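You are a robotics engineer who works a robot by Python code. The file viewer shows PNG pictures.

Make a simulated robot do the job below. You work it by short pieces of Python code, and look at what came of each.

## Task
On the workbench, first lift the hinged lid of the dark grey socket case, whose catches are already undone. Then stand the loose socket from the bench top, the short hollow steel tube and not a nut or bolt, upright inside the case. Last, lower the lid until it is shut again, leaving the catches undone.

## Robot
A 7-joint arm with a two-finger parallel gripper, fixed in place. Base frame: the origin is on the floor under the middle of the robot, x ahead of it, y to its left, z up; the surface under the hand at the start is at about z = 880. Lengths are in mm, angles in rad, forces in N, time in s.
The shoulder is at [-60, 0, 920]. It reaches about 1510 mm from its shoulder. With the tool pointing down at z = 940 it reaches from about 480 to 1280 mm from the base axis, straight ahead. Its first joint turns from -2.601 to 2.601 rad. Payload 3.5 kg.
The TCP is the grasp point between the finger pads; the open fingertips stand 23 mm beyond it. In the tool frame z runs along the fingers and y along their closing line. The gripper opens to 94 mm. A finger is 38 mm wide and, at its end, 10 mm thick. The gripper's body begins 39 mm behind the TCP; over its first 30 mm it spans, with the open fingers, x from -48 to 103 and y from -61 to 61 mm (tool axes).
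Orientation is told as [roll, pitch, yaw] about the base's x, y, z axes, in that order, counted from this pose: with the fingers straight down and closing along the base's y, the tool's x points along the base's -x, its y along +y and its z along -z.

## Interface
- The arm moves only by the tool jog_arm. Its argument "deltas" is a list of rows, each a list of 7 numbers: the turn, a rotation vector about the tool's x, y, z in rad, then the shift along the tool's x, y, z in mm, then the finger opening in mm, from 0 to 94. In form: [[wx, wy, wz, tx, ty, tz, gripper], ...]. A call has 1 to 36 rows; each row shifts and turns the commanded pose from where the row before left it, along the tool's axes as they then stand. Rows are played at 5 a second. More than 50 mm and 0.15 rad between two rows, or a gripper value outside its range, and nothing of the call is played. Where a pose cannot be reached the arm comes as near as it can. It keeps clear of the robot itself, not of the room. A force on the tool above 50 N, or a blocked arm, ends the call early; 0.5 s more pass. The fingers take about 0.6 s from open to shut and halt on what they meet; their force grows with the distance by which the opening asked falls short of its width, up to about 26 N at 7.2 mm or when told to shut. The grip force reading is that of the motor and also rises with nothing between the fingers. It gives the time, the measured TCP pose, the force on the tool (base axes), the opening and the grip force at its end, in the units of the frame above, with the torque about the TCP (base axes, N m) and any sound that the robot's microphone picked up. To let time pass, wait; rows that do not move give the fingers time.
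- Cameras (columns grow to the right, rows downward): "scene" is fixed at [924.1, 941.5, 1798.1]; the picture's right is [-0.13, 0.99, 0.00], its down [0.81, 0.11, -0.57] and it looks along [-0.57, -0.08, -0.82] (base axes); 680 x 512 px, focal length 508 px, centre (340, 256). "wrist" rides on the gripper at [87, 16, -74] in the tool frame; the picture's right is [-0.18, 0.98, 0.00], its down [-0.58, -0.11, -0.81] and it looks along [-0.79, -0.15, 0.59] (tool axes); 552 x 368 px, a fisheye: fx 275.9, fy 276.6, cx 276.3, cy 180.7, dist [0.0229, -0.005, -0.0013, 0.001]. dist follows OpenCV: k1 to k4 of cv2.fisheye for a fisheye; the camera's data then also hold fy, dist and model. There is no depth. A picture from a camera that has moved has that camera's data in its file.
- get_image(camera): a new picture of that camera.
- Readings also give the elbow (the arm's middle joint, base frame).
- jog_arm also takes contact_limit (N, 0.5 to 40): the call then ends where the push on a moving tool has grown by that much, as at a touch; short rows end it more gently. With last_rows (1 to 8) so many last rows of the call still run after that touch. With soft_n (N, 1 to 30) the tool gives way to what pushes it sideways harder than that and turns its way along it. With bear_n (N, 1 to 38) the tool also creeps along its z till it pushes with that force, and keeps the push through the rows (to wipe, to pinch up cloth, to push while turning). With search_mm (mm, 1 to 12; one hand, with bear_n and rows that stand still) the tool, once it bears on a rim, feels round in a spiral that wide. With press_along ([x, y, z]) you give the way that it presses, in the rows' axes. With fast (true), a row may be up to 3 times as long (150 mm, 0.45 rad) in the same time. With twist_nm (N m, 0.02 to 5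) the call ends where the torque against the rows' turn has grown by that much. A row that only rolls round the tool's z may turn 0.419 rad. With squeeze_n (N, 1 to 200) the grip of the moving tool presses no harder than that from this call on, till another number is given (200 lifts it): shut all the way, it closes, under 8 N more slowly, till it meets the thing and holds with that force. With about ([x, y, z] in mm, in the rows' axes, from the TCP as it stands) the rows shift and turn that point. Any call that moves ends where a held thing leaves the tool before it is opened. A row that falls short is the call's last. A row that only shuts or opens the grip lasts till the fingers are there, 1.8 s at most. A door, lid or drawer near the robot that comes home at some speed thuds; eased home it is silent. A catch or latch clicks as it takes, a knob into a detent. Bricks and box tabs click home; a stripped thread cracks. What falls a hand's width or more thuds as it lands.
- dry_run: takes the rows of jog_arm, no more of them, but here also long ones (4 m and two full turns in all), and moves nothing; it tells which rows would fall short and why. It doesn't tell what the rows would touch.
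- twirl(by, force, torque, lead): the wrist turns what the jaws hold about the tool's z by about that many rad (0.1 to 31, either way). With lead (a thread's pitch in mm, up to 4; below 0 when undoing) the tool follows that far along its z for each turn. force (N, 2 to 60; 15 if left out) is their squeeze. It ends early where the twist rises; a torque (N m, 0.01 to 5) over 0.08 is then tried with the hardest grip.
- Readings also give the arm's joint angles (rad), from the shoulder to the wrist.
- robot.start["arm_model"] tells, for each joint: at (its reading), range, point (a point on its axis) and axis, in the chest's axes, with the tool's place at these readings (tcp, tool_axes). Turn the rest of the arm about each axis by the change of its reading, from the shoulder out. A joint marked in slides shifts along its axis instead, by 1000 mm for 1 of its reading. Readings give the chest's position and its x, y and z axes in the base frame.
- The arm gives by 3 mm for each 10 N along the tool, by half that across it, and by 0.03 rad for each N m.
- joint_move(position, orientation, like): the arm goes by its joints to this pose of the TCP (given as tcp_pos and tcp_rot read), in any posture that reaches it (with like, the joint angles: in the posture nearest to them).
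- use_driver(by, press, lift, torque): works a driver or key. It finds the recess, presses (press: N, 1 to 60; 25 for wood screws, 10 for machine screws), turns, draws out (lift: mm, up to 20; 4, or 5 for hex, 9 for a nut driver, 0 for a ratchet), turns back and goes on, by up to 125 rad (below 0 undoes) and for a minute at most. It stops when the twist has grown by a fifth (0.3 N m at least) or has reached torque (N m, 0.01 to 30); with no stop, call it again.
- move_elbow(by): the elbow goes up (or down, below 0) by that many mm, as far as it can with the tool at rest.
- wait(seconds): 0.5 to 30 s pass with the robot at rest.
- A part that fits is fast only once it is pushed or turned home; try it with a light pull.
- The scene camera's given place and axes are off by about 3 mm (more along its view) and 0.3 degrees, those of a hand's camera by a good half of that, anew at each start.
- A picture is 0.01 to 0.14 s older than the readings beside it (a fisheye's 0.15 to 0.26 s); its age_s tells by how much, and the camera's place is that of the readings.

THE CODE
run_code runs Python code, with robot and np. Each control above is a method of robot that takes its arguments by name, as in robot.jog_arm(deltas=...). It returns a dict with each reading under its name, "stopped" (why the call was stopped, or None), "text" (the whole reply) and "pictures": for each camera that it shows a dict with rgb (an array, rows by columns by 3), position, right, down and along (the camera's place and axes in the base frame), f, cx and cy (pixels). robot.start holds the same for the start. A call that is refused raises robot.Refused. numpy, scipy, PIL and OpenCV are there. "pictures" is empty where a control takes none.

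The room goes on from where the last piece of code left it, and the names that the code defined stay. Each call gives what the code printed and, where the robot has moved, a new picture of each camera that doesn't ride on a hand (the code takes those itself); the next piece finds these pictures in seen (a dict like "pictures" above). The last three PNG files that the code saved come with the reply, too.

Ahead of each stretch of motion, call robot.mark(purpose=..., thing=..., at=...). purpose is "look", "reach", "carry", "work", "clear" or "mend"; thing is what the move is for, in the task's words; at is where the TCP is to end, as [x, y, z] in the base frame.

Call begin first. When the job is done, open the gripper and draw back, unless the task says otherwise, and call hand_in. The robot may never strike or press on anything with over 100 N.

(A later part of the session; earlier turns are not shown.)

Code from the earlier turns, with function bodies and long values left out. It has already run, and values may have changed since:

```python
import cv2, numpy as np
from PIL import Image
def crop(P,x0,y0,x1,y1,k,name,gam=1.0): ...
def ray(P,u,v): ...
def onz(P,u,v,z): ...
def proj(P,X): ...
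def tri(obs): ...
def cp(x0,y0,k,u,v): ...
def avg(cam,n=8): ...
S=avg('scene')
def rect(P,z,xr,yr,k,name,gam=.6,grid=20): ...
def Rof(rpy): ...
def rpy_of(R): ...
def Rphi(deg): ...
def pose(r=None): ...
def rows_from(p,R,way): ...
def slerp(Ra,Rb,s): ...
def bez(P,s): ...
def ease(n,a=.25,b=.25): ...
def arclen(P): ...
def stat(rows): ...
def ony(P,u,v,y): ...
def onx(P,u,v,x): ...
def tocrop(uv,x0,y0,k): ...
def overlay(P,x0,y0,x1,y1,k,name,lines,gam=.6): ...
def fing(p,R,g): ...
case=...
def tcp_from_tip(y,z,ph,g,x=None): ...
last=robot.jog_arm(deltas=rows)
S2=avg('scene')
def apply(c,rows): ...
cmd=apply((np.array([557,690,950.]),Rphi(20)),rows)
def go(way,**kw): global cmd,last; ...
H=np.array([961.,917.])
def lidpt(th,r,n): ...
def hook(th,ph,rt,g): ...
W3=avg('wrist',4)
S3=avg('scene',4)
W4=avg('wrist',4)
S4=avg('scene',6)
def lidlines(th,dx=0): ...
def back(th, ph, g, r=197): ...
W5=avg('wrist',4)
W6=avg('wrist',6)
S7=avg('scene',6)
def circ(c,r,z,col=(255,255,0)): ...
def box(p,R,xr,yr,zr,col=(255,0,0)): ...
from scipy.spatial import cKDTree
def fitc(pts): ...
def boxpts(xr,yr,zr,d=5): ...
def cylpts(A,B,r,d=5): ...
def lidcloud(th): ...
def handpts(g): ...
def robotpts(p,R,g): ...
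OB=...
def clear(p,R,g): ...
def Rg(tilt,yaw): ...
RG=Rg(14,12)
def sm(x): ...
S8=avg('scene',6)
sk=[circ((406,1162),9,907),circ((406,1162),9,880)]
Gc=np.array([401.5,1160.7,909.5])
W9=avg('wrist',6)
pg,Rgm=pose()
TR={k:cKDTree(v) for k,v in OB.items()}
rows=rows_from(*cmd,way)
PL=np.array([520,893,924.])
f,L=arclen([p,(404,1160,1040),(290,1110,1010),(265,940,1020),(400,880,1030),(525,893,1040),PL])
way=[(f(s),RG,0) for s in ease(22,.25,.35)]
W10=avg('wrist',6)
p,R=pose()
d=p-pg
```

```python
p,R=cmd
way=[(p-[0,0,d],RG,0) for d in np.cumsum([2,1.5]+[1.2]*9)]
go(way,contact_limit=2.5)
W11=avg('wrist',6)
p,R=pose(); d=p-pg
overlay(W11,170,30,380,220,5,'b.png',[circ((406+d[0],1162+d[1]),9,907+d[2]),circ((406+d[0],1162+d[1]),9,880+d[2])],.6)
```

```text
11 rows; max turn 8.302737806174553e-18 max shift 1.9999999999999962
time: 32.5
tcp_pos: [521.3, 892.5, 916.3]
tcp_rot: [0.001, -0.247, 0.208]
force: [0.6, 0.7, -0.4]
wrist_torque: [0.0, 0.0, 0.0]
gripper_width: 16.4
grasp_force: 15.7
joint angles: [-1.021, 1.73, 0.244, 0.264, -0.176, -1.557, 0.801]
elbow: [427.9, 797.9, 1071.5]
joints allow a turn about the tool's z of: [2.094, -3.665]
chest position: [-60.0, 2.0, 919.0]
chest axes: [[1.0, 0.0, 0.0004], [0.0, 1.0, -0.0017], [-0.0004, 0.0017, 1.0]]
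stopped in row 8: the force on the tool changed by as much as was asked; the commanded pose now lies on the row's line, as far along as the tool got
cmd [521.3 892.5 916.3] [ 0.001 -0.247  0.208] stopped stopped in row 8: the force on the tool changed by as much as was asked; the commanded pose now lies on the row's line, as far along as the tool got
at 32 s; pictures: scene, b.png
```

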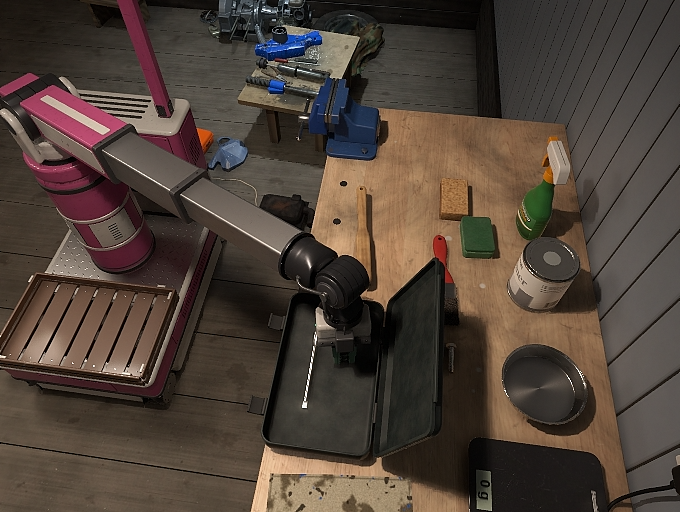

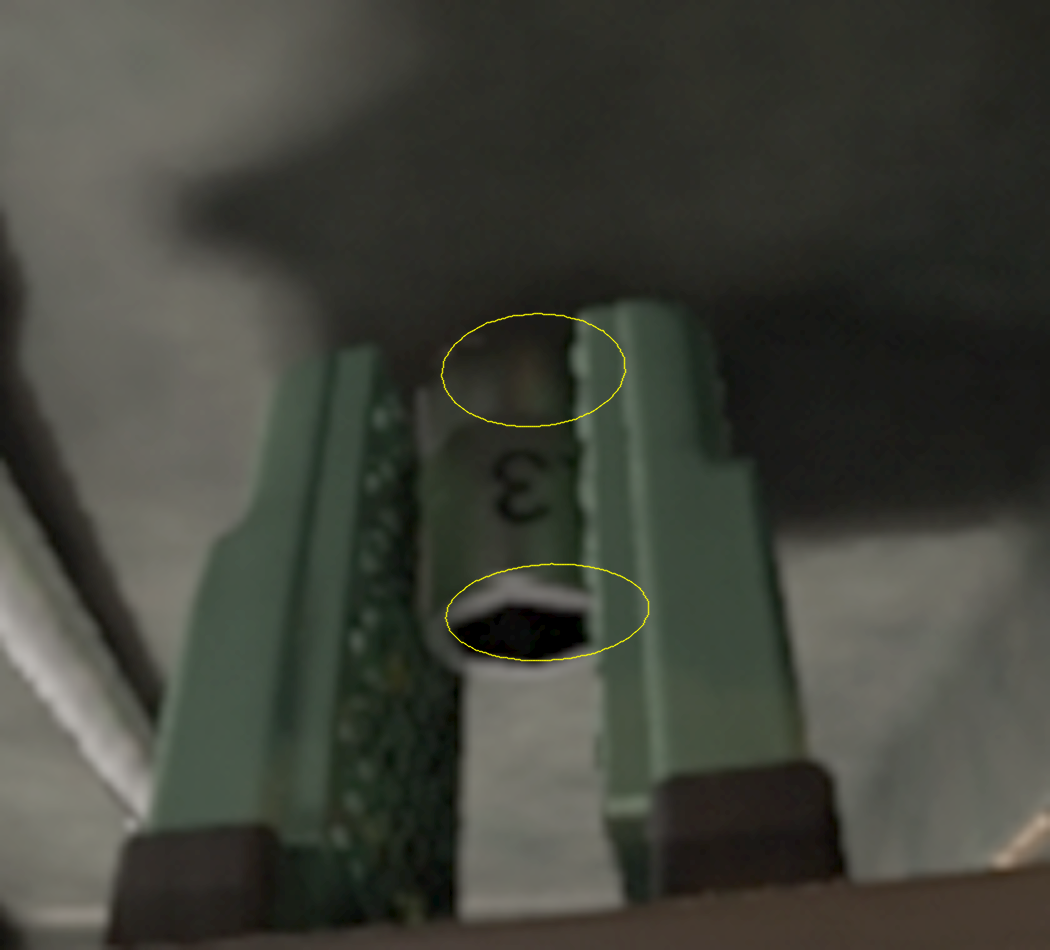

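```python
def shift(A,B,x0,y0,x1,y1):
    k=8
    a=cv2.resize(cv2.cvtColor(A['rgb'],cv2.COLOR_RGB2GRAY)[y0:y1,x0:x1],None,fx=k,fy=k,interpolation=cv2.INTER_CUBIC)
    b=cv2.resize(cv2.cvtColor(B['rgb'],cv2.COLOR_RGB2GRAY)[y0-4:y1+4,x0-4:x1+4],None,fx=k,fy=k,interpolation=cv2.INTER_CUBIC)
    m=cv2.matchTemplate(b,a,cv2.TM_CCOEFF_NORMED); _,v,_,l=cv2.minMaxLoc(m); return np.array(l)/k-4,v
print(shift(S,S8,243,390,259,418),shift(S,S8,263,308,278,334))
def pair(A,B,x0,y0,x1,y1,k,name,gam=.6):
    a=np.hstack([cv2.resize(P['rgb'][y0:y1,x0:x1],None,fx=k,fy=k,interpolation=cv2.INTER_CUBIC) for P in (A,B)])
    Image.fromarray((255*(a/255.)**gam).astype(np.uint8)).save(name)
pair(S,S8,240,300,300,460,8,'a.png')
pair(S,S8,350,300,410,470,8,'b.png')
overlay(W3,170,0,330,200,6,'c.png',lidlines(6.5),.5)
```

```text
(array([1.   , 0.125]), 0.9719840884208679) (array([1., 0.]), 0.971289873123169)
at 32 s; pictures: a.png, b.png, c.png
```

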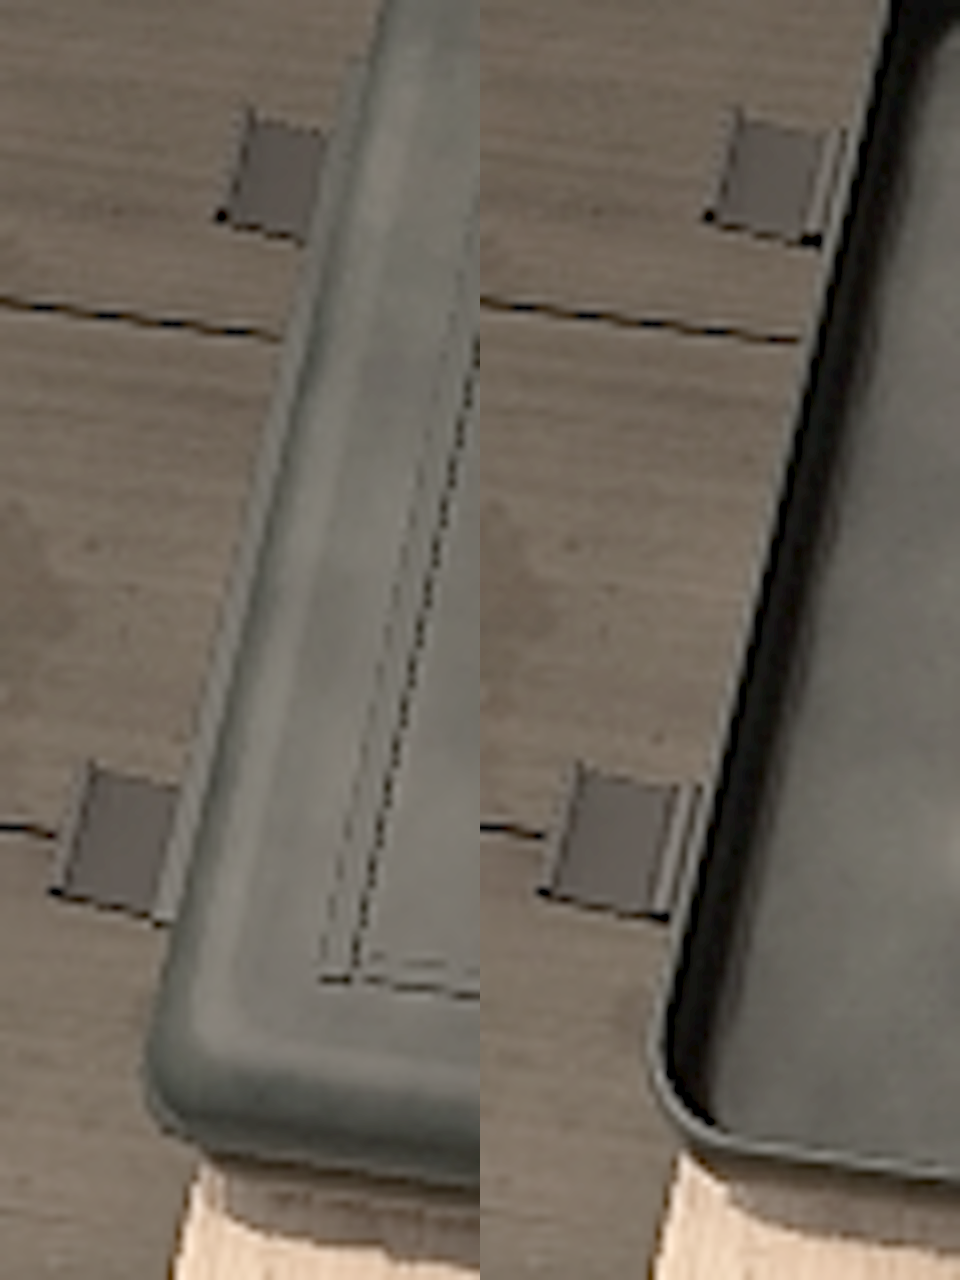

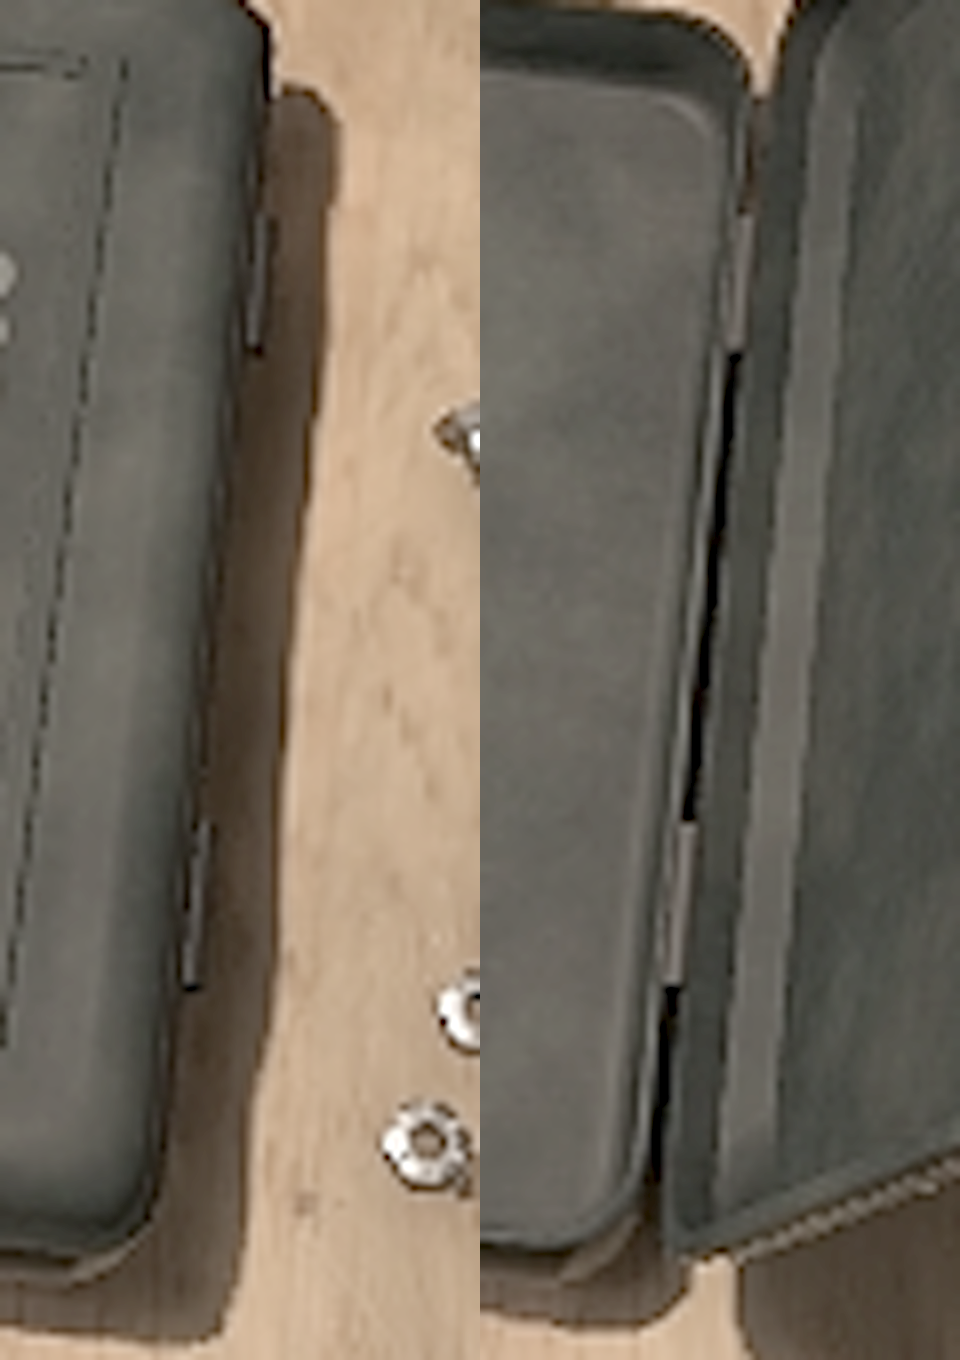

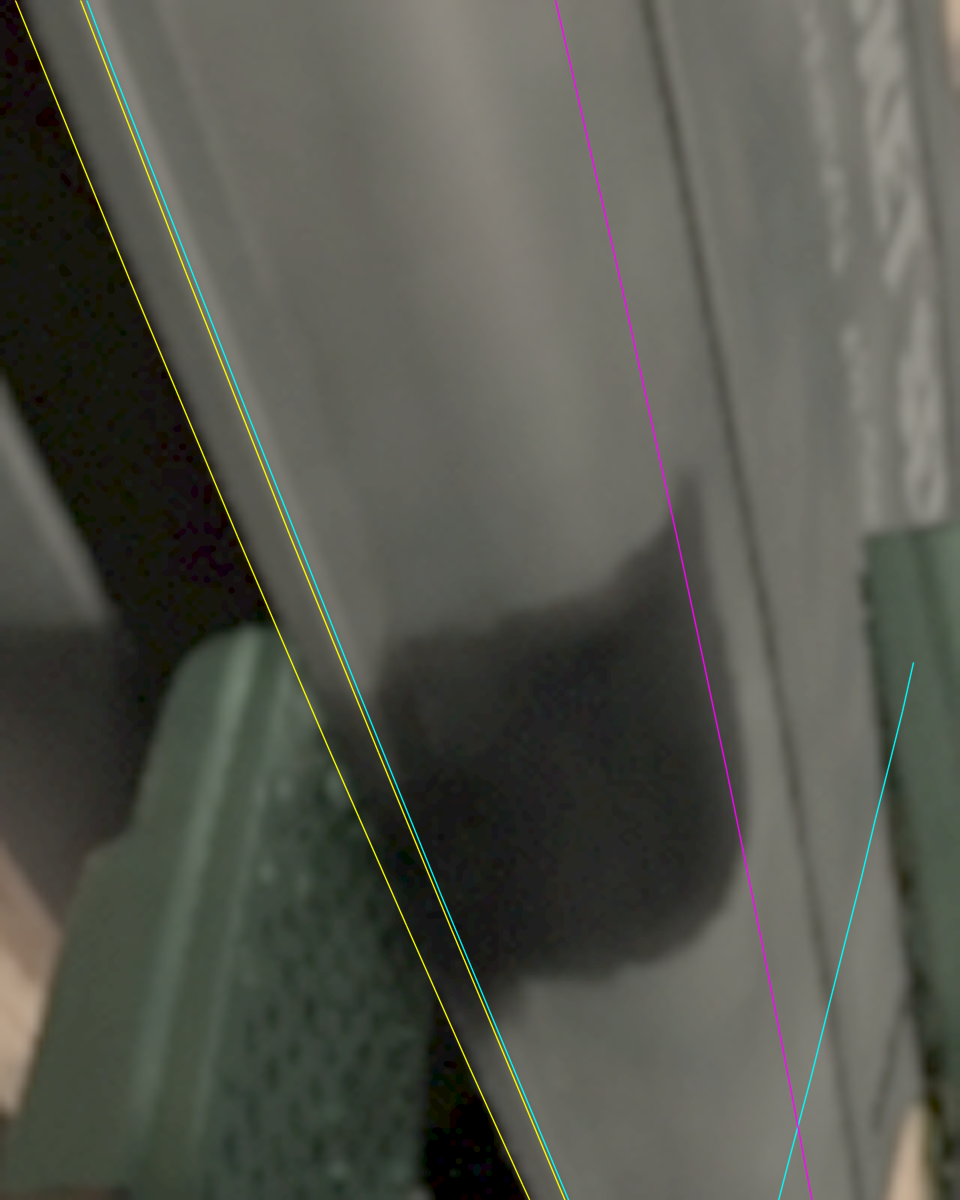

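```python
for n,P in dict(S2=S2,S3=S3,S4=S4,S7=S7).items(): print(n,shift(S,P,243,390,259,418))
# front wall's outer edge
for uv in [(880-480,10),(800-480,340),(735-480,640),(660-480,980)]: print(onz(S8,*cp(240,300,8,*uv),917))
for uv in [(350,65),(280,340),(215,630),(157,915)]: print('lip',onz(S,*cp(240,300,8,*uv),921))
cmd=(np.array([520,893,916.2]),RG)
RL=Rphi(99)
CEN=np.array([559,1043.5,1080.])
p,R=cmd
f,L=arclen([p,(520,893,1060),(530,880,1150),(555,985,1260),(559,1062,1215),CEN]); print(L)
ss=ease(24,.2,.45)
way=[(p,R,36)]+[(f(s),slerp(R,RL,sm((s-.1)/.8)),36+18*np.clip((s-.2)/.3,0,1)) for s in ss]
OB['lid']=lidcloud(112.5); TR['lid']=cKDTree(OB['lid'])
for w in way:
    c=clear(*w); print(w[0].round(),round(w[2]),{k:v for k,v in c.items() if v<60})
rows=rows_from(*cmd,way); stat(rows); print(robot.dry_run(deltas=rows)['text'])
```

```text
S2 (array([0.   , 0.125]), 0.5822671055793762)
S3 (array([0.125, 0.125]), 0.4623171091079712)
S4 (array([1.   , 0.125]), 0.9720165133476257)
S7 (array([1.   , 0.125]), 0.9718967080116272)
[433.182 773.437 917.   ]
[524.087 771.805 917.   ]
[598.815 772.193 917.   ]
[675.933 772.308 917.   ]
lip [452.371 764.975 921.   ]
lip [527.167 763.235 921.   ]
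lip [599.194 763.525 921.   ]
lip [664.039 765.047 921.   ]
462.6487929295204
[520. 893. 916.] 36 {'lid': 28, 'base': 23, 'wirebrush': 17, 'bar': 14}
[520. 893. 919.] 36 {'lid': 29, 'base': 23, 'wirebrush': 20, 'bar': 15}
[520. 893. 928.] 36 {'lid': 33, 'base': 25, 'wirebrush': 28, 'bar': 17}
[520. 893. 943.] 36 {'lid': 37, 'base': 26, 'wirebrush': 43, 'bar': 22}
[520. 893. 964.] 36 {'lid': 44, 'base': 37, 'bar': 39}
[521. 893. 991.] 36 {'lid': 54, 'base': 56}
[ 523.  894. 1019.] 37 {}
[ 524.  897. 1047.] 41 {}
[ 527.  901. 1075.] 45 {}
[ 530.  909. 1103.] 48 {}
[ 533.  920. 1129.] 52 {}
[ 538.  934. 1153.] 54 {}
[ 542.  952. 1174.] 54 {}
[ 547.  976. 1190.] 54 {}
[ 552. 1003. 1193.] 54 {}
[ 556. 1024. 1182.] 54 {'lid': 58}
[ 557. 1037. 1163.] 54 {'lid': 43}
[ 558. 1043. 1144.] 54 {'lid': 31}
[ 559. 1045. 1127.] 54 {'lid': 20}
[ 559. 1046. 1113.] 54 {'lid': 11}
[ 559. 1046. 1101.] 54 {'lid': 12}
[ 559. 1045. 1092.] 54 {'lid': 10}
[ 559. 1044. 1085.] 54 {'lid': 8}
[ 559. 1044. 1081.] 54 {'lid': 7}
[ 559. 1044. 1080.] 54 {'lid': 7}
25 rows; max turn 0.042559472159351776 max shift 28.54531285118649
every row is in reach
at 32 s; pictures: scene
```

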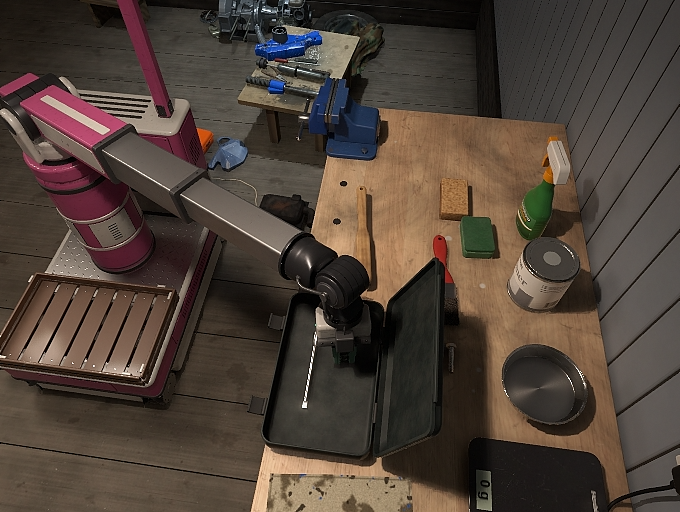

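```python
f,L=arclen([p,(520,893,1040),(530,890,1130),(555,985,1215),(559,1058,1195),CEN]); print(L)
ss=ease(20,.2,.45)
way=[(f(s),slerp(R,RL,sm((s-.1)/.8)),36+18*np.clip((s-.2)/.3,0,1)) for s in ss]
print([min(clear(*w).values()) for w in way])
robot.mark(purpose='clear',thing='loose socket',at=[520,893,916])
go([(p,R,36)])
robot.mark(purpose='reach',thing='lid of the socket case',at=[float(v) for v in CEN])
go(way)
W12=avg('wrist',6); S12=avg('scene',6)
p,R=pose()
overlay(W12,0,0,552,368,2,'b.png',fing(p,R,last['gripper_width']),.5)
crop(S12,250,270,470,470,5,'a.png',.55)
```

```text
413.02513445950535
[16, 17, 28, 45, 58, 64, 67, 66, 61, 53, 47, 42, 36, 25, 15, 10, 12, 9, 8, 7]
1 rows; max turn 0.0 max shift 0.0
time: 33.1
tcp_pos: [521.6, 894.1, 917.3]
tcp_rot: [0.0, -0.249, 0.207]
force: [0.3, -0.2, 0.3]
mean force: [-0.22, -0.04, 0.28]
wrist_torque: [0.02, 0.01, -0.03]
gripper_width: 35.7
grasp_force: 0.1
joint angles: [-1.021, 1.73, 0.244, 0.264, -0.176, -1.557, 0.801]
elbow: [428.9, 798.5, 1069.3]
joints allow a turn about the tool's z of: [2.094, -3.665]
chest position: [-60.0, 2.0, 919.0]
chest axes: [[1.0, 0.0, 0.0004], [0.0, 1.0, -0.0017], [-0.0004, 0.0017, 1.0]]
cmd [520.  893.  916.2] [-0.    -0.244  0.209] stopped None
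20 rows; max turn 0.05093584303084596 max shift 30.58924196541585
time: 37.6
tcp_pos: [561.2, 1042.3, 1079.3]
tcp_rot: [-0.152, 0.0, 0.005]
force: [0.7, 0.6, -0.4]
wrist_torque: [0.01, 0.01, 0.02]
gripper_width: 53.3
grasp_force: 0.1
joint angles: [-1.044, 1.834, 0.361, 0.379, -0.08, -1.962, 1.014]
elbow: [513.7, 982.4, 1225.7]
joints allow a turn about the tool's z of: [1.92, -0.524]
chest position: [-60.0, 2.3, 919.0]
chest axes: [[1.0, 0.0, 0.0003], [0.0, 1.0, -0.002], [-0.0003, 0.002, 1.0]]
cmd [ 559.  1043.5 1080. ] [-0.157  0.     0.   ] stopped None
at 38 s; pictures: scene, b.png, a.png
```

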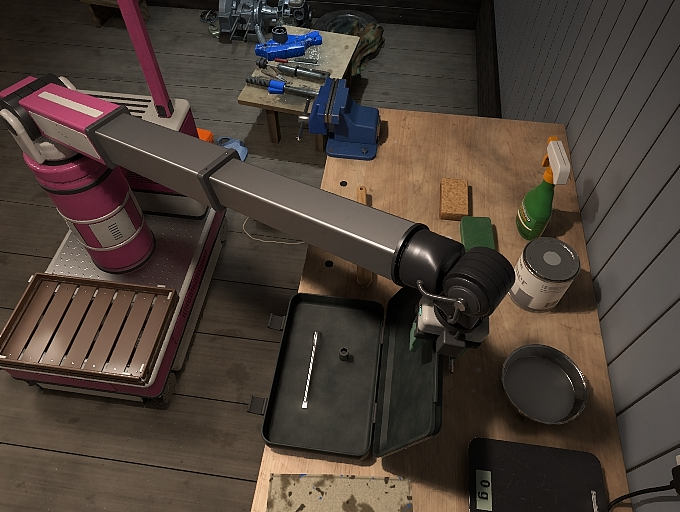

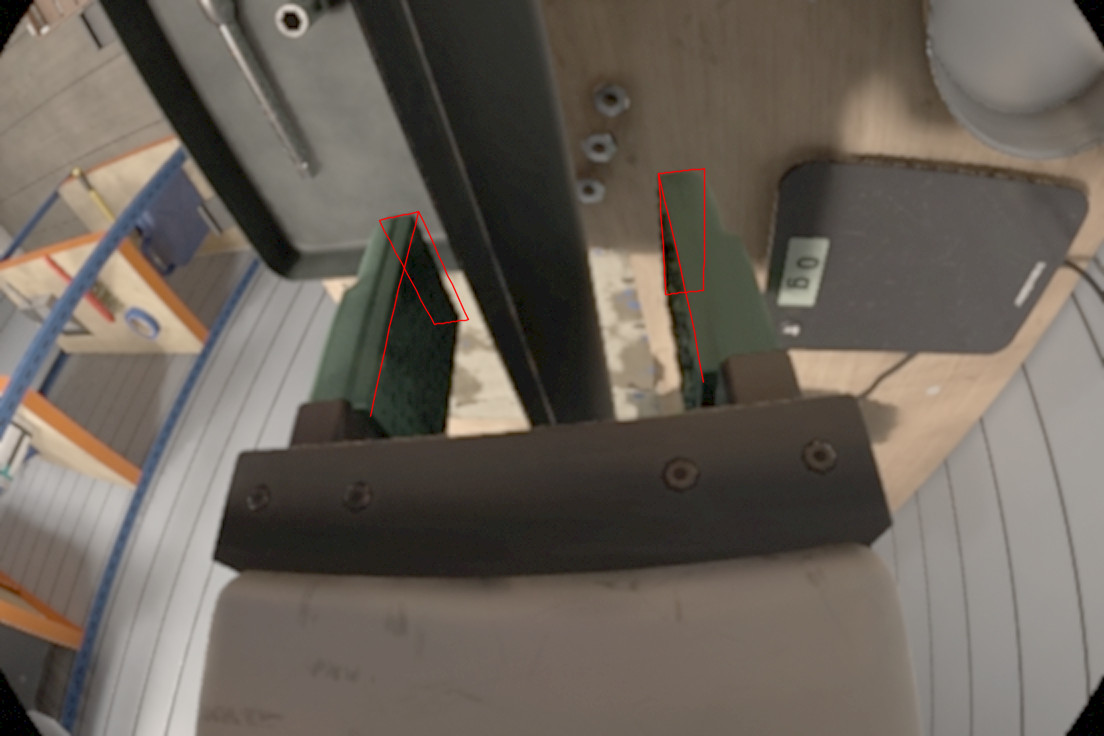

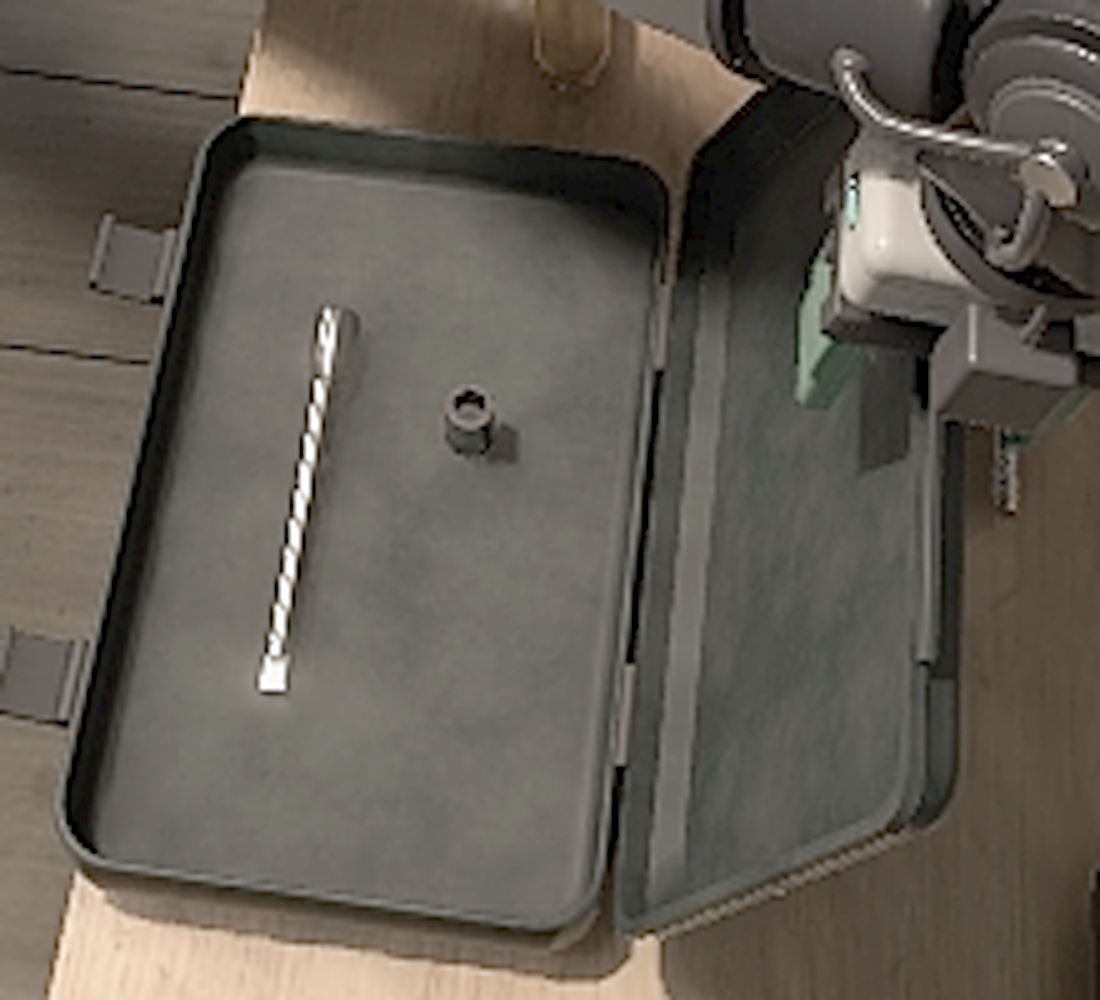

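```python
def closing(th):
    global H
    if th>=90:
        H=np.array([961.,917.])
        return back(th,np.interp(th,[90,118.9],[90,99]),gq[0],np.interp(th,[90,118.9],[197,193.2]))
    H=np.array([962.9,917.]); t=th-1.3
    return hook(t,t+np.interp(t,[7,75,88.7],[15.1,1.3,1.3]),np.interp(t,[8,45,85],[189,184,174]),gq[0])
way=[]; gq=[54.]
for s in ease(30,.3,.3):
    th=118.9+(9.3-118.9)*s
    want=np.interp(th,[96,117],[29,54])
    if gq[0]-want>=3.1 and (want==29 or want>=32.2): gq[0]=float(want)
    way.append(closing(th)); print(round(th,1),way[-1][0].round(1),round(gq[0],1))
print(robot.dry_run(deltas=rows_from(*cmd,way))['text'])
robot.mark(purpose='work',thing='lid of the socket case',at=[float(v) for v in tcp_from_tip(771,912,20,29)])
go(way)
W13=avg('wrist',6); S13=avg('scene',6)
p,R=pose(); print('tip',p+R@np.array([0,-last['gripper_width']/2,23]))
crop(W13,100,0,450,260,3,'b.png',.5)
pair(S,S13,240,300,300,460,8,'a.png')
```

```text
118.6 [ 559.  1042.9 1080.5] 54.0
117.7 [ 559.  1040.8 1082.1] 54.0
116.3 [ 559.  1037.1 1084.6] 54.0
114.3 [ 559.  1033.5 1087.8] 50.7
111.7 [ 559.  1028.1 1091.8] 47.6
108.5 [ 559.  1021.2 1096.3] 43.8
104.7 [ 559.  1012.8 1101.1] 39.3
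100.3 [ 559.  1002.6 1105.9] 34.2
95.4 [ 559.   990.2 1110.4] 29.0
90.2 [ 559.   973.9 1113.9] 29.0
85.0 [ 559.   955.6 1114.4] 29.0
79.8 [ 559.   937.5 1114.2] 29.0
74.5 [ 559.   919.3 1112.2] 29.0
69.3 [ 559.   901.5 1108.5] 29.0
64.1 [ 559.  884. 1103.] 29.0
58.9 [ 559.  867. 1096.] 29.0
53.7 [ 559.   850.7 1087.5] 29.0
48.4 [ 559.   835.2 1077.5] 29.0
43.2 [ 559.   820.8 1065.8] 29.0
38.0 [ 559.   807.7 1052.7] 29.0
32.8 [ 559.   795.8 1038.5] 29.0
27.9 [ 559.   785.8 1024.1] 29.0
23.5 [ 559.   778.  1010.7] 29.0
19.7 [559.  772.1 998.6] 29.0
16.5 [559.  767.7 988.1] 29.0
13.9 [559.  764.5 979.4] 29.0
11.9 [559.  762.4 972.5] 29.0
10.5 [559.  760.9 967.5] 29.0
9.6 [559.  760.2 964.5] 29.0
9.3 [559.  759.9 963.5] 29.0
every row is in reach
30 rows; max turn 0.09108956477075157 max shift 18.551041863694863
time: 43.7
tcp_pos: [560.7, 761.6, 964.6]
tcp_rot: [1.171, 0.001, 0.0]
force: [-0.5, -0.1, -1.3]
wrist_torque: [0.0, -0.04, -0.03]
gripper_width: 29.0
grasp_force: 0.1
joint angles: [-0.77, 1.7, 0.157, 0.173, 0.956, -0.946, 0.499]
elbow: [487.3, 532.2, 1016.8]
joints allow a turn about the tool's z of: [2.443, -3.491]
chest position: [-60.0, 1.7, 919.0]
chest axes: [[1.0, 0.0, 0.0003], [0.0, 1.0, -0.0013], [-0.0003, 0.0013, 1.0]]
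cmd [559.    759.897 963.502] [1.171 0.    0.   ] stopped None
tip [560.678 777.142 942.291]
at 44 s; pictures: scene, b.png, a.png
```

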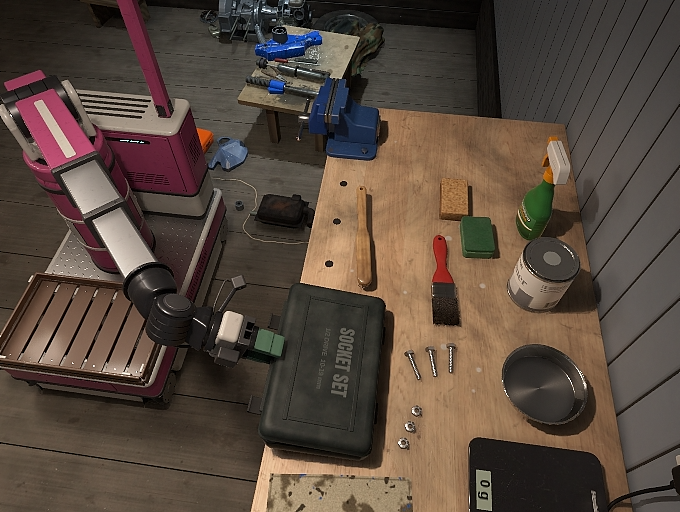

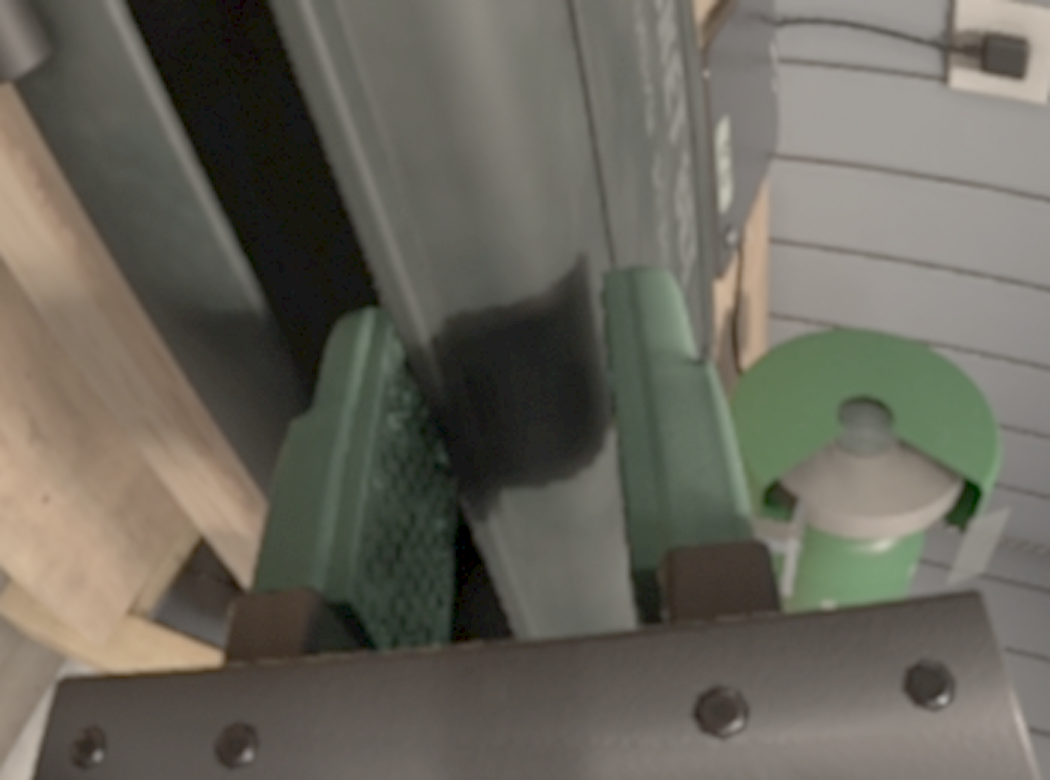

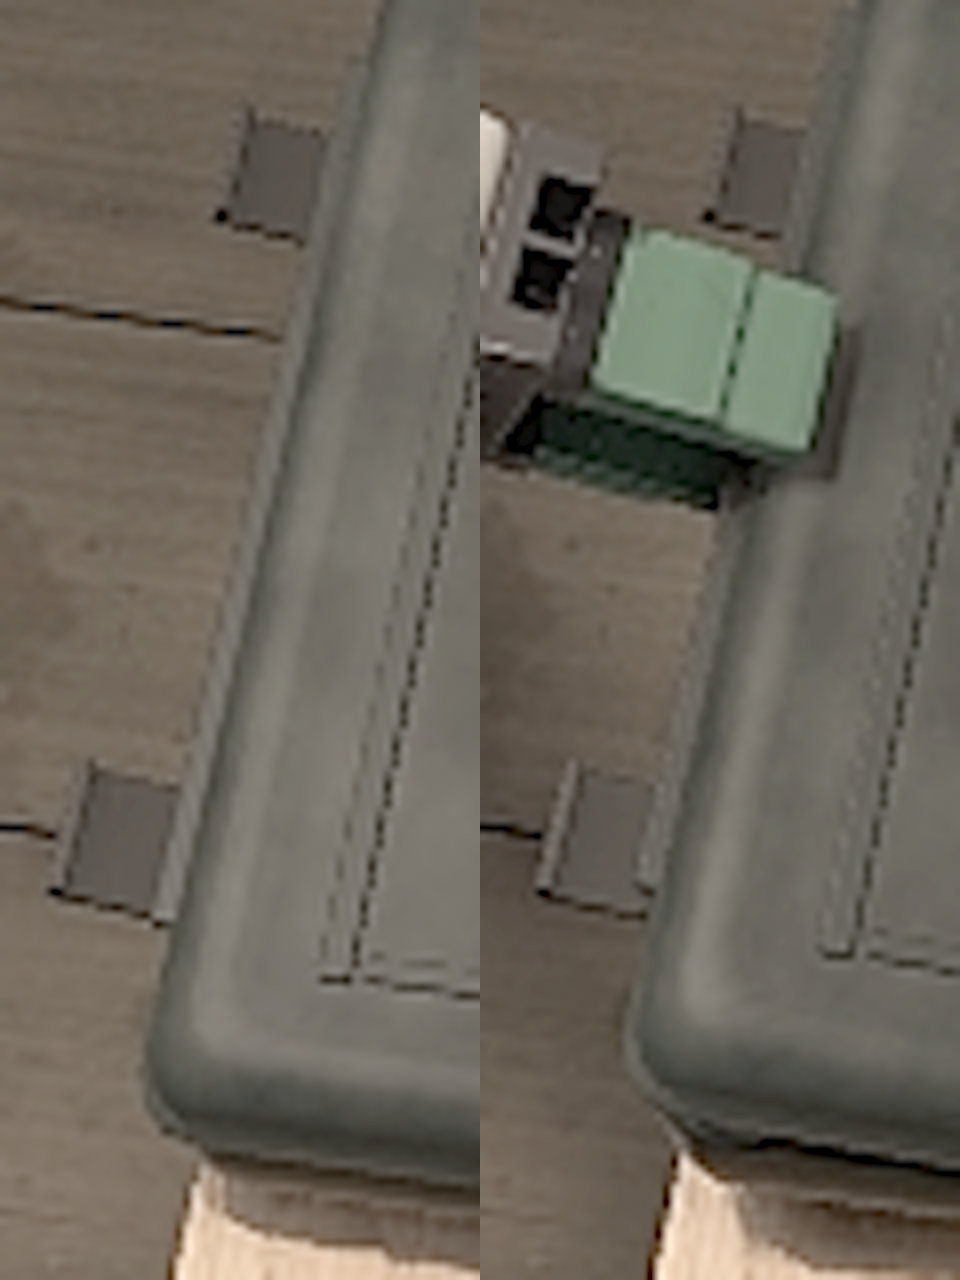

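```python
zs=941.2-np.cumsum([3,4.5,4.5,4,3.2,2.6,2.2,2,1.8,1.6])
way=[]
for z in zs:
    ph=np.interp(z,[916,941.2],[20,22.9]); y=np.interp(z,[912,920,928,941.2],[770.2,770.4,771.7,775.4])
    way.append((tcp_from_tip(y,z,ph,29),Rphi(ph),29))
go(way,contact_limit=5)
W14=avg('wrist',6); S14=avg('scene',6)
p,R=pose(); print('tip',p+R@np.array([0,-last['gripper_width']/2,23]))
case2=[([np.array(q)+[0,1.9,0] for q in pts],c) for pts,c in case]
overlay(W14,150,0,400,230,5,'b.png',case2,.5)
pair(S,S14,240,300,300,460,8,'a.png')
```

```text
10 rows; max turn 0.009038312197827785 max shift 4.868552463483648
time: 46.1
tcp_pos: [562.1, 754.6, 932.2]
tcp_rot: [1.221, 0.002, 0.0]
force: [-0.7, -0.3, 1.7]
wrist_torque: [0.07, -0.01, 0.02]
gripper_width: 29.0
grasp_force: 0.4
joint angles: [-0.761, 1.656, 0.154, 0.169, 1.045, -0.908, 0.41]
elbow: [487.2, 525.2, 981.9]
joints allow a turn about the tool's z of: [2.618, -3.316]
chest position: [-59.2, 1.8, 919.9]
chest axes: [[1.0, 0.0, 0.0004], [0.0, 1.0, -0.0012], [-0.0004, 0.0012, 1.0]]
heard: thud
cmd [559.    753.546 933.292] [1.222 0.    0.   ] stopped None
tip [562.057 771.238 910.696]
at 46 s; pictures: scene, b.png, a.png
```

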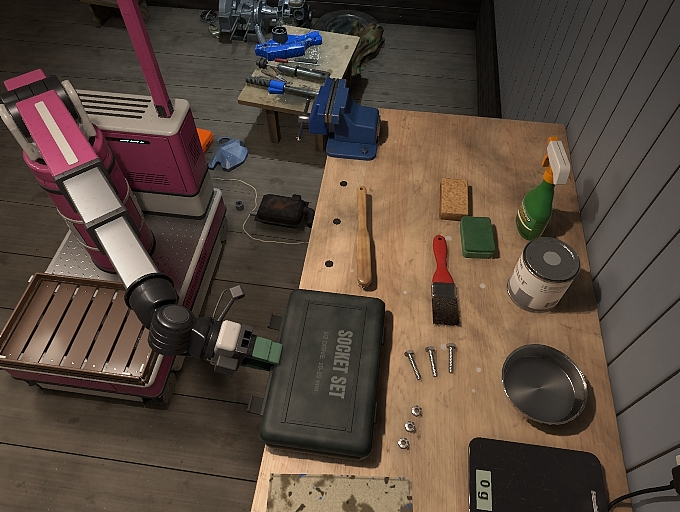

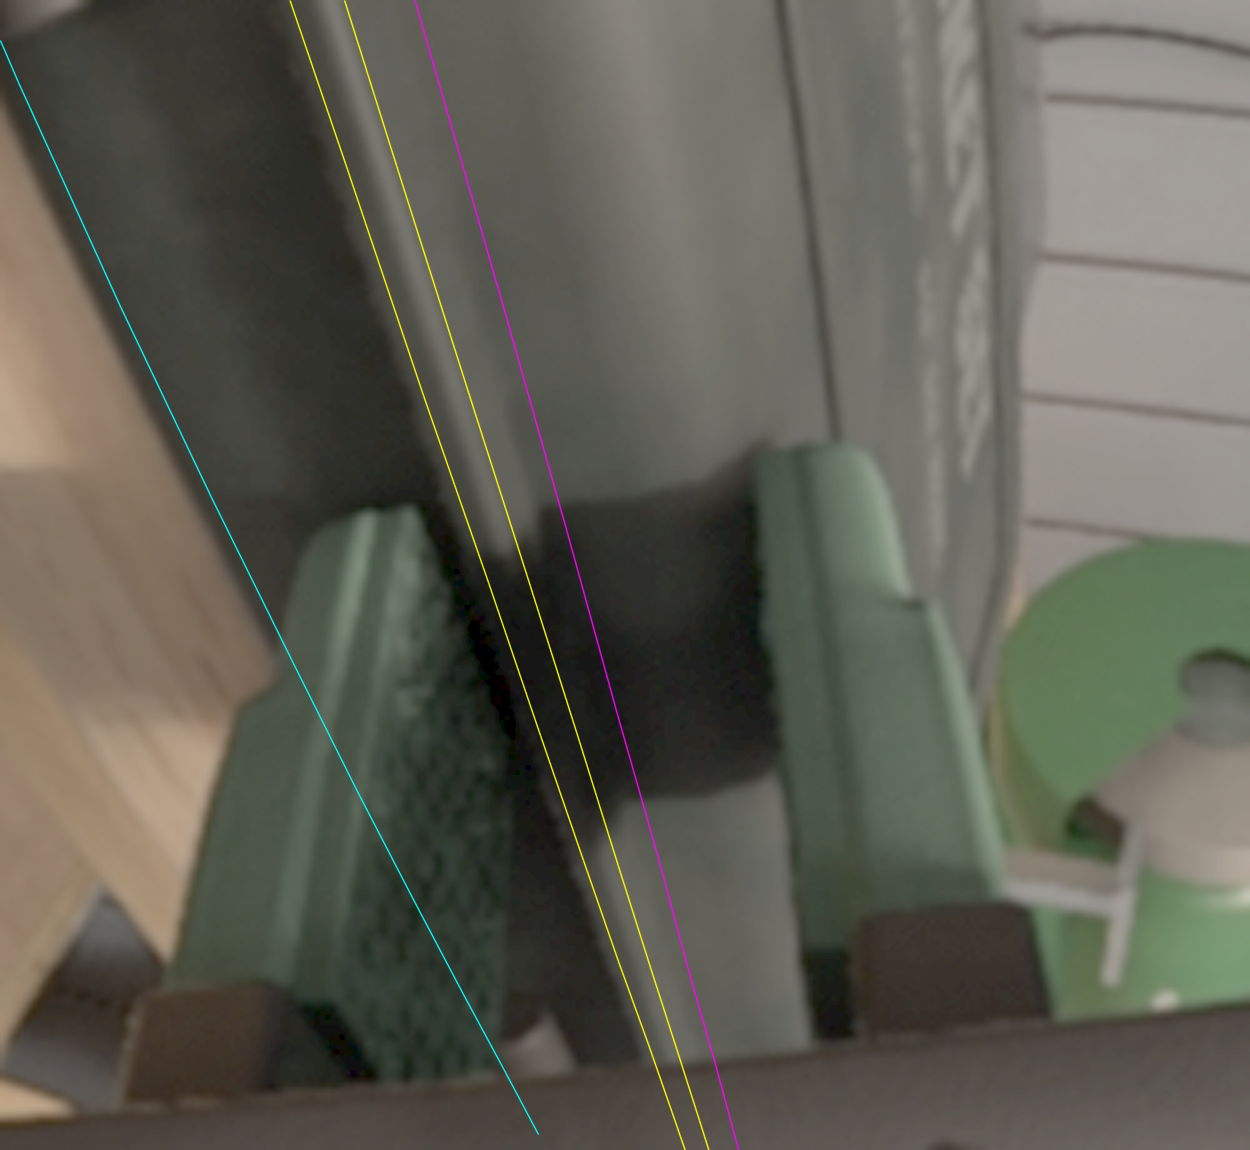

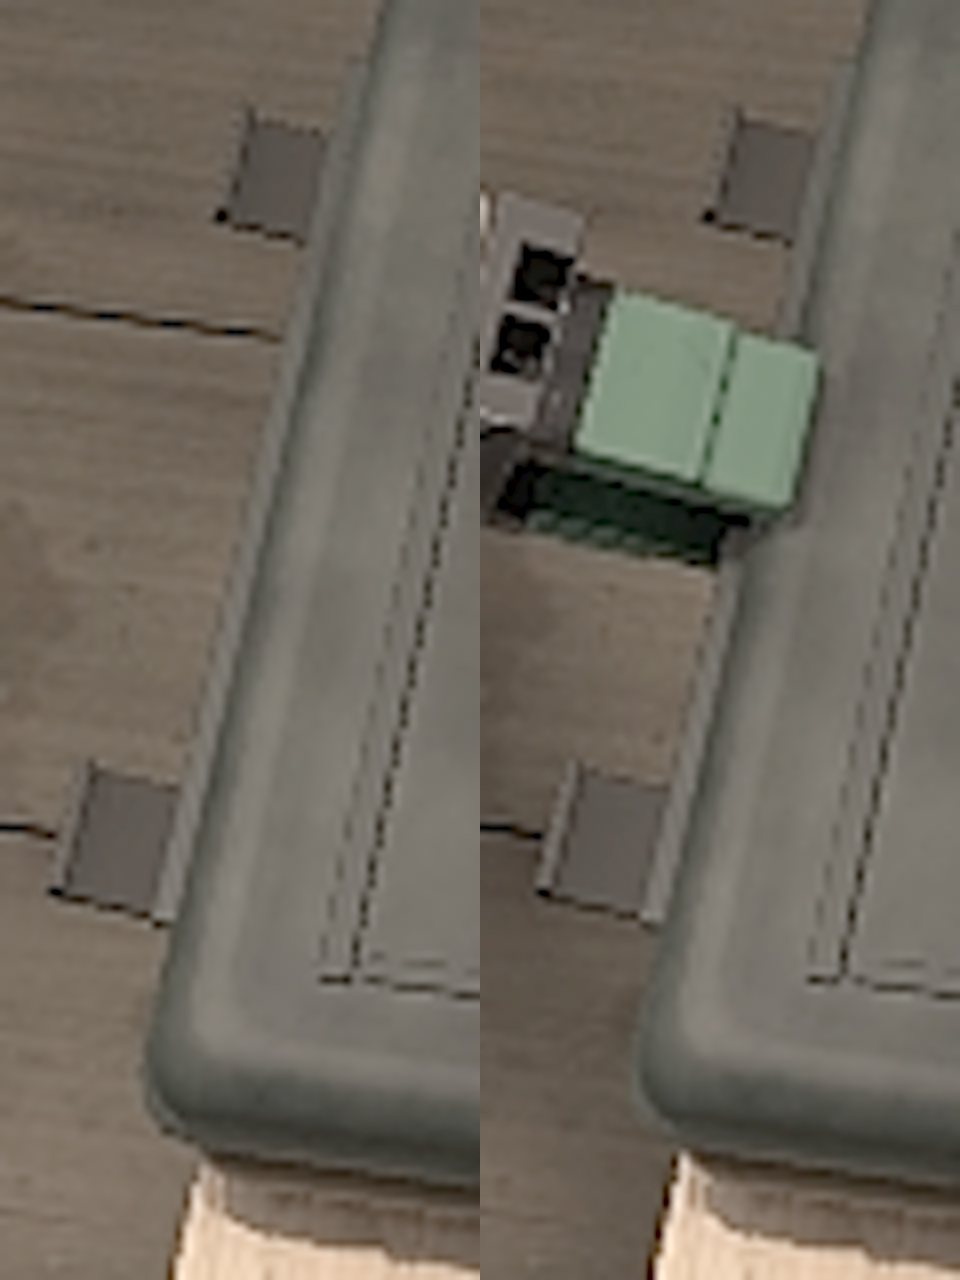

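```python
p,R=cmd
END=np.array([559,655,985.])
f,L=arclen([p,p-55*R[:,2],END])
way=[(f(s),R,29+65*np.clip((s-.2)/.7,0,1)) for s in ease(8,.35,.35)]
robot.mark(purpose='clear',thing='lid of the socket case',at=[float(v) for v in END])
go(way)
W15=avg('wrist',6); S15=avg('scene',8)
print('catch vs before closing',shift(S12,S15,243,390,259,418),'catch vs start',shift(S,S15,243,390,259,418),'lid print vs start',shift(S,S15,310,322,360,405),'lid front corner',shift(S,S15,255,420,290,450))
for n,b in dict(tin=(505,235,582,312),brush=(428,232,462,328),bolts=(400,340,460,382),nuts=(394,402,426,452),dish=(500,342,590,426),sponge=(457,214,498,260),spray=(515,135,572,240),wire=(352,183,376,288)).items(): print(n,shift(S,S15,*b))
crop(W15,0,0,552,368,2,'b.png',.55)
pair(S,S15,235,275,400,470,4,'a.png')
```

```text
8 rows; max turn 0.0 max shift 21.402755788673844
time: 48.2
tcp_pos: [558.7, 655.7, 982.9]
tcp_rot: [1.223, 0.002, 0.002]
force: [-0.1, 0.8, 0.0]
wrist_torque: [-0.01, 0.02, 0.01]
gripper_width: 94.1
grasp_force: 0.0
joint angles: [-0.672, 1.724, 0.124, 0.138, 1.047, -1.018, 0.428]
elbow: [483.6, 432.1, 1026.6]
joints allow a turn about the tool's z of: [2.443, -3.316]
chest position: [-59.2, 1.7, 919.9]
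chest axes: [[1.0, 0.0, 0.0003], [0.0, 1.0, -0.0011], [-0.0003, 0.0011, 1.0]]
cmd [559. 655. 985.] [1.222 0.    0.   ] stopped None
catch vs before closing (array([0., 0.]), 0.9926604628562927) catch vs start (array([1.   , 0.125]), 0.9691494703292847) lid print vs start (array([1.   , 0.125]), 0.9920876026153564) lid front corner (array([ 0.375, -0.125]), 0.955542802810669)
tin (array([0., 0.]), 0.9995224475860596)
brush (array([0., 0.]), 0.9995842576026917)
bolts (array([0., 0.]), 0.9996920824050903)
nuts (array([0., 0.]), 0.9995163083076477)
dish (array([0., 0.]), 0.9997018575668335)
sponge (array([0., 0.]), 0.9980236887931824)
spray (array([0., 0.]), 0.9729353189468384)
wire (array([0., 0.]), 0.9971309304237366)
at 48 s; pictures: scene, b.png, a.png
```

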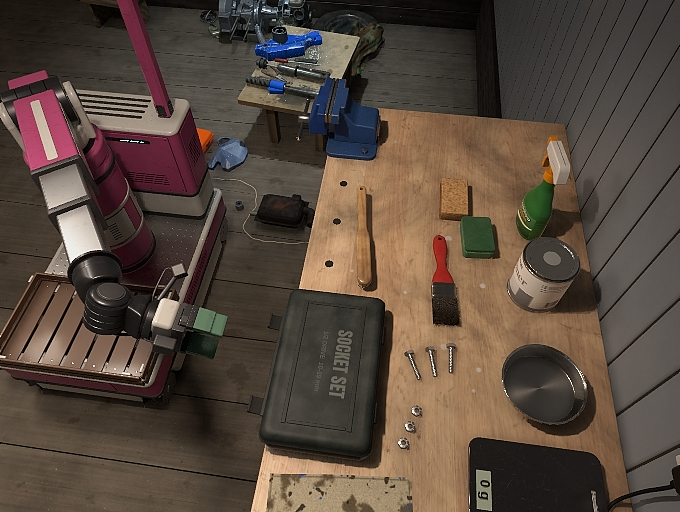

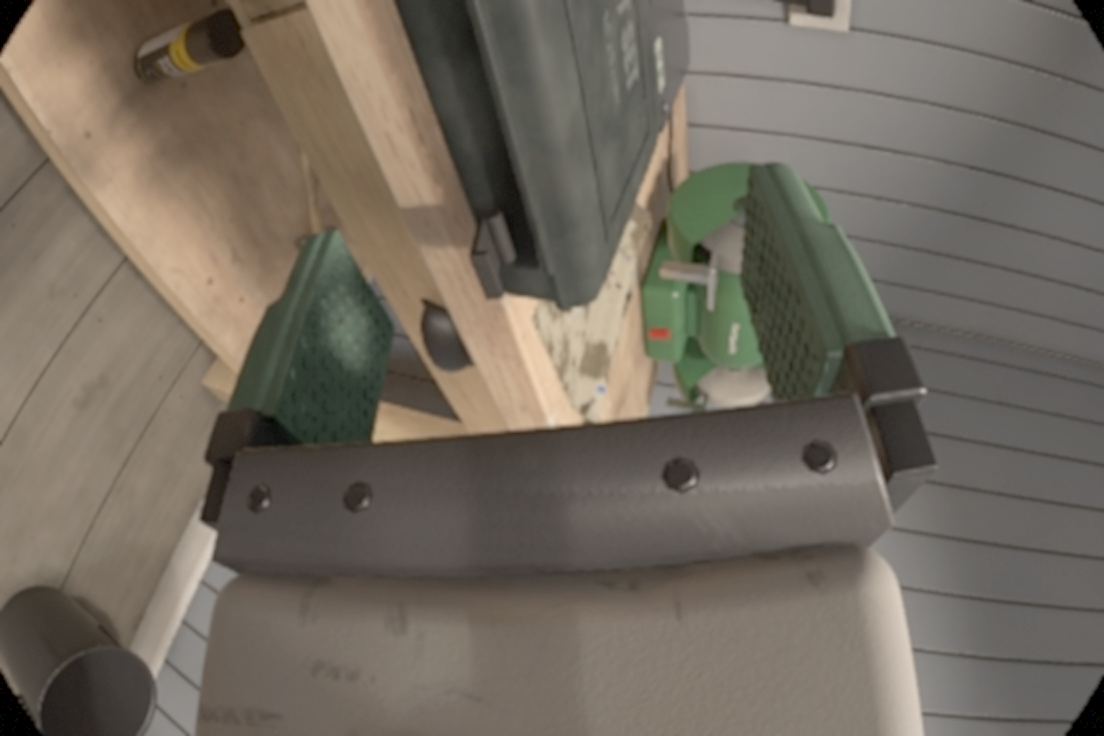

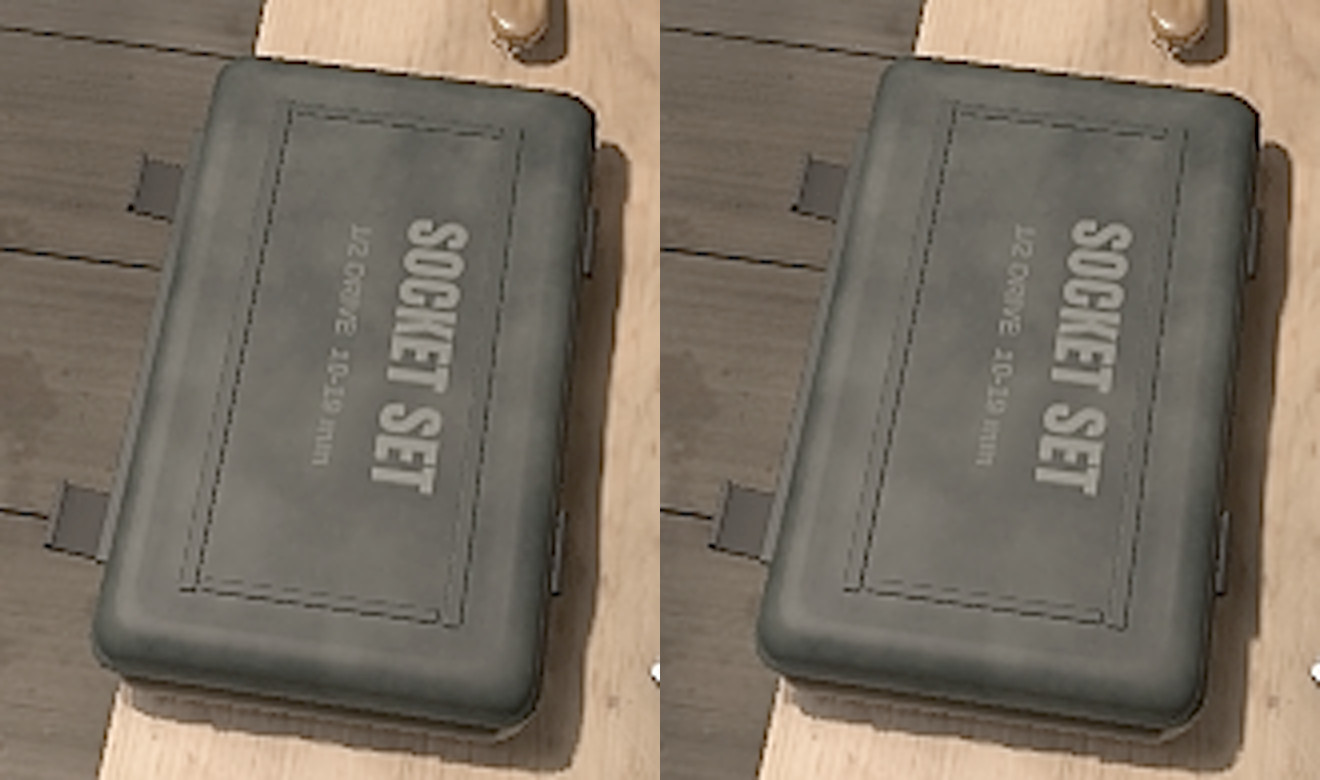

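Request:
hand_in()

```text
Handed in.
```

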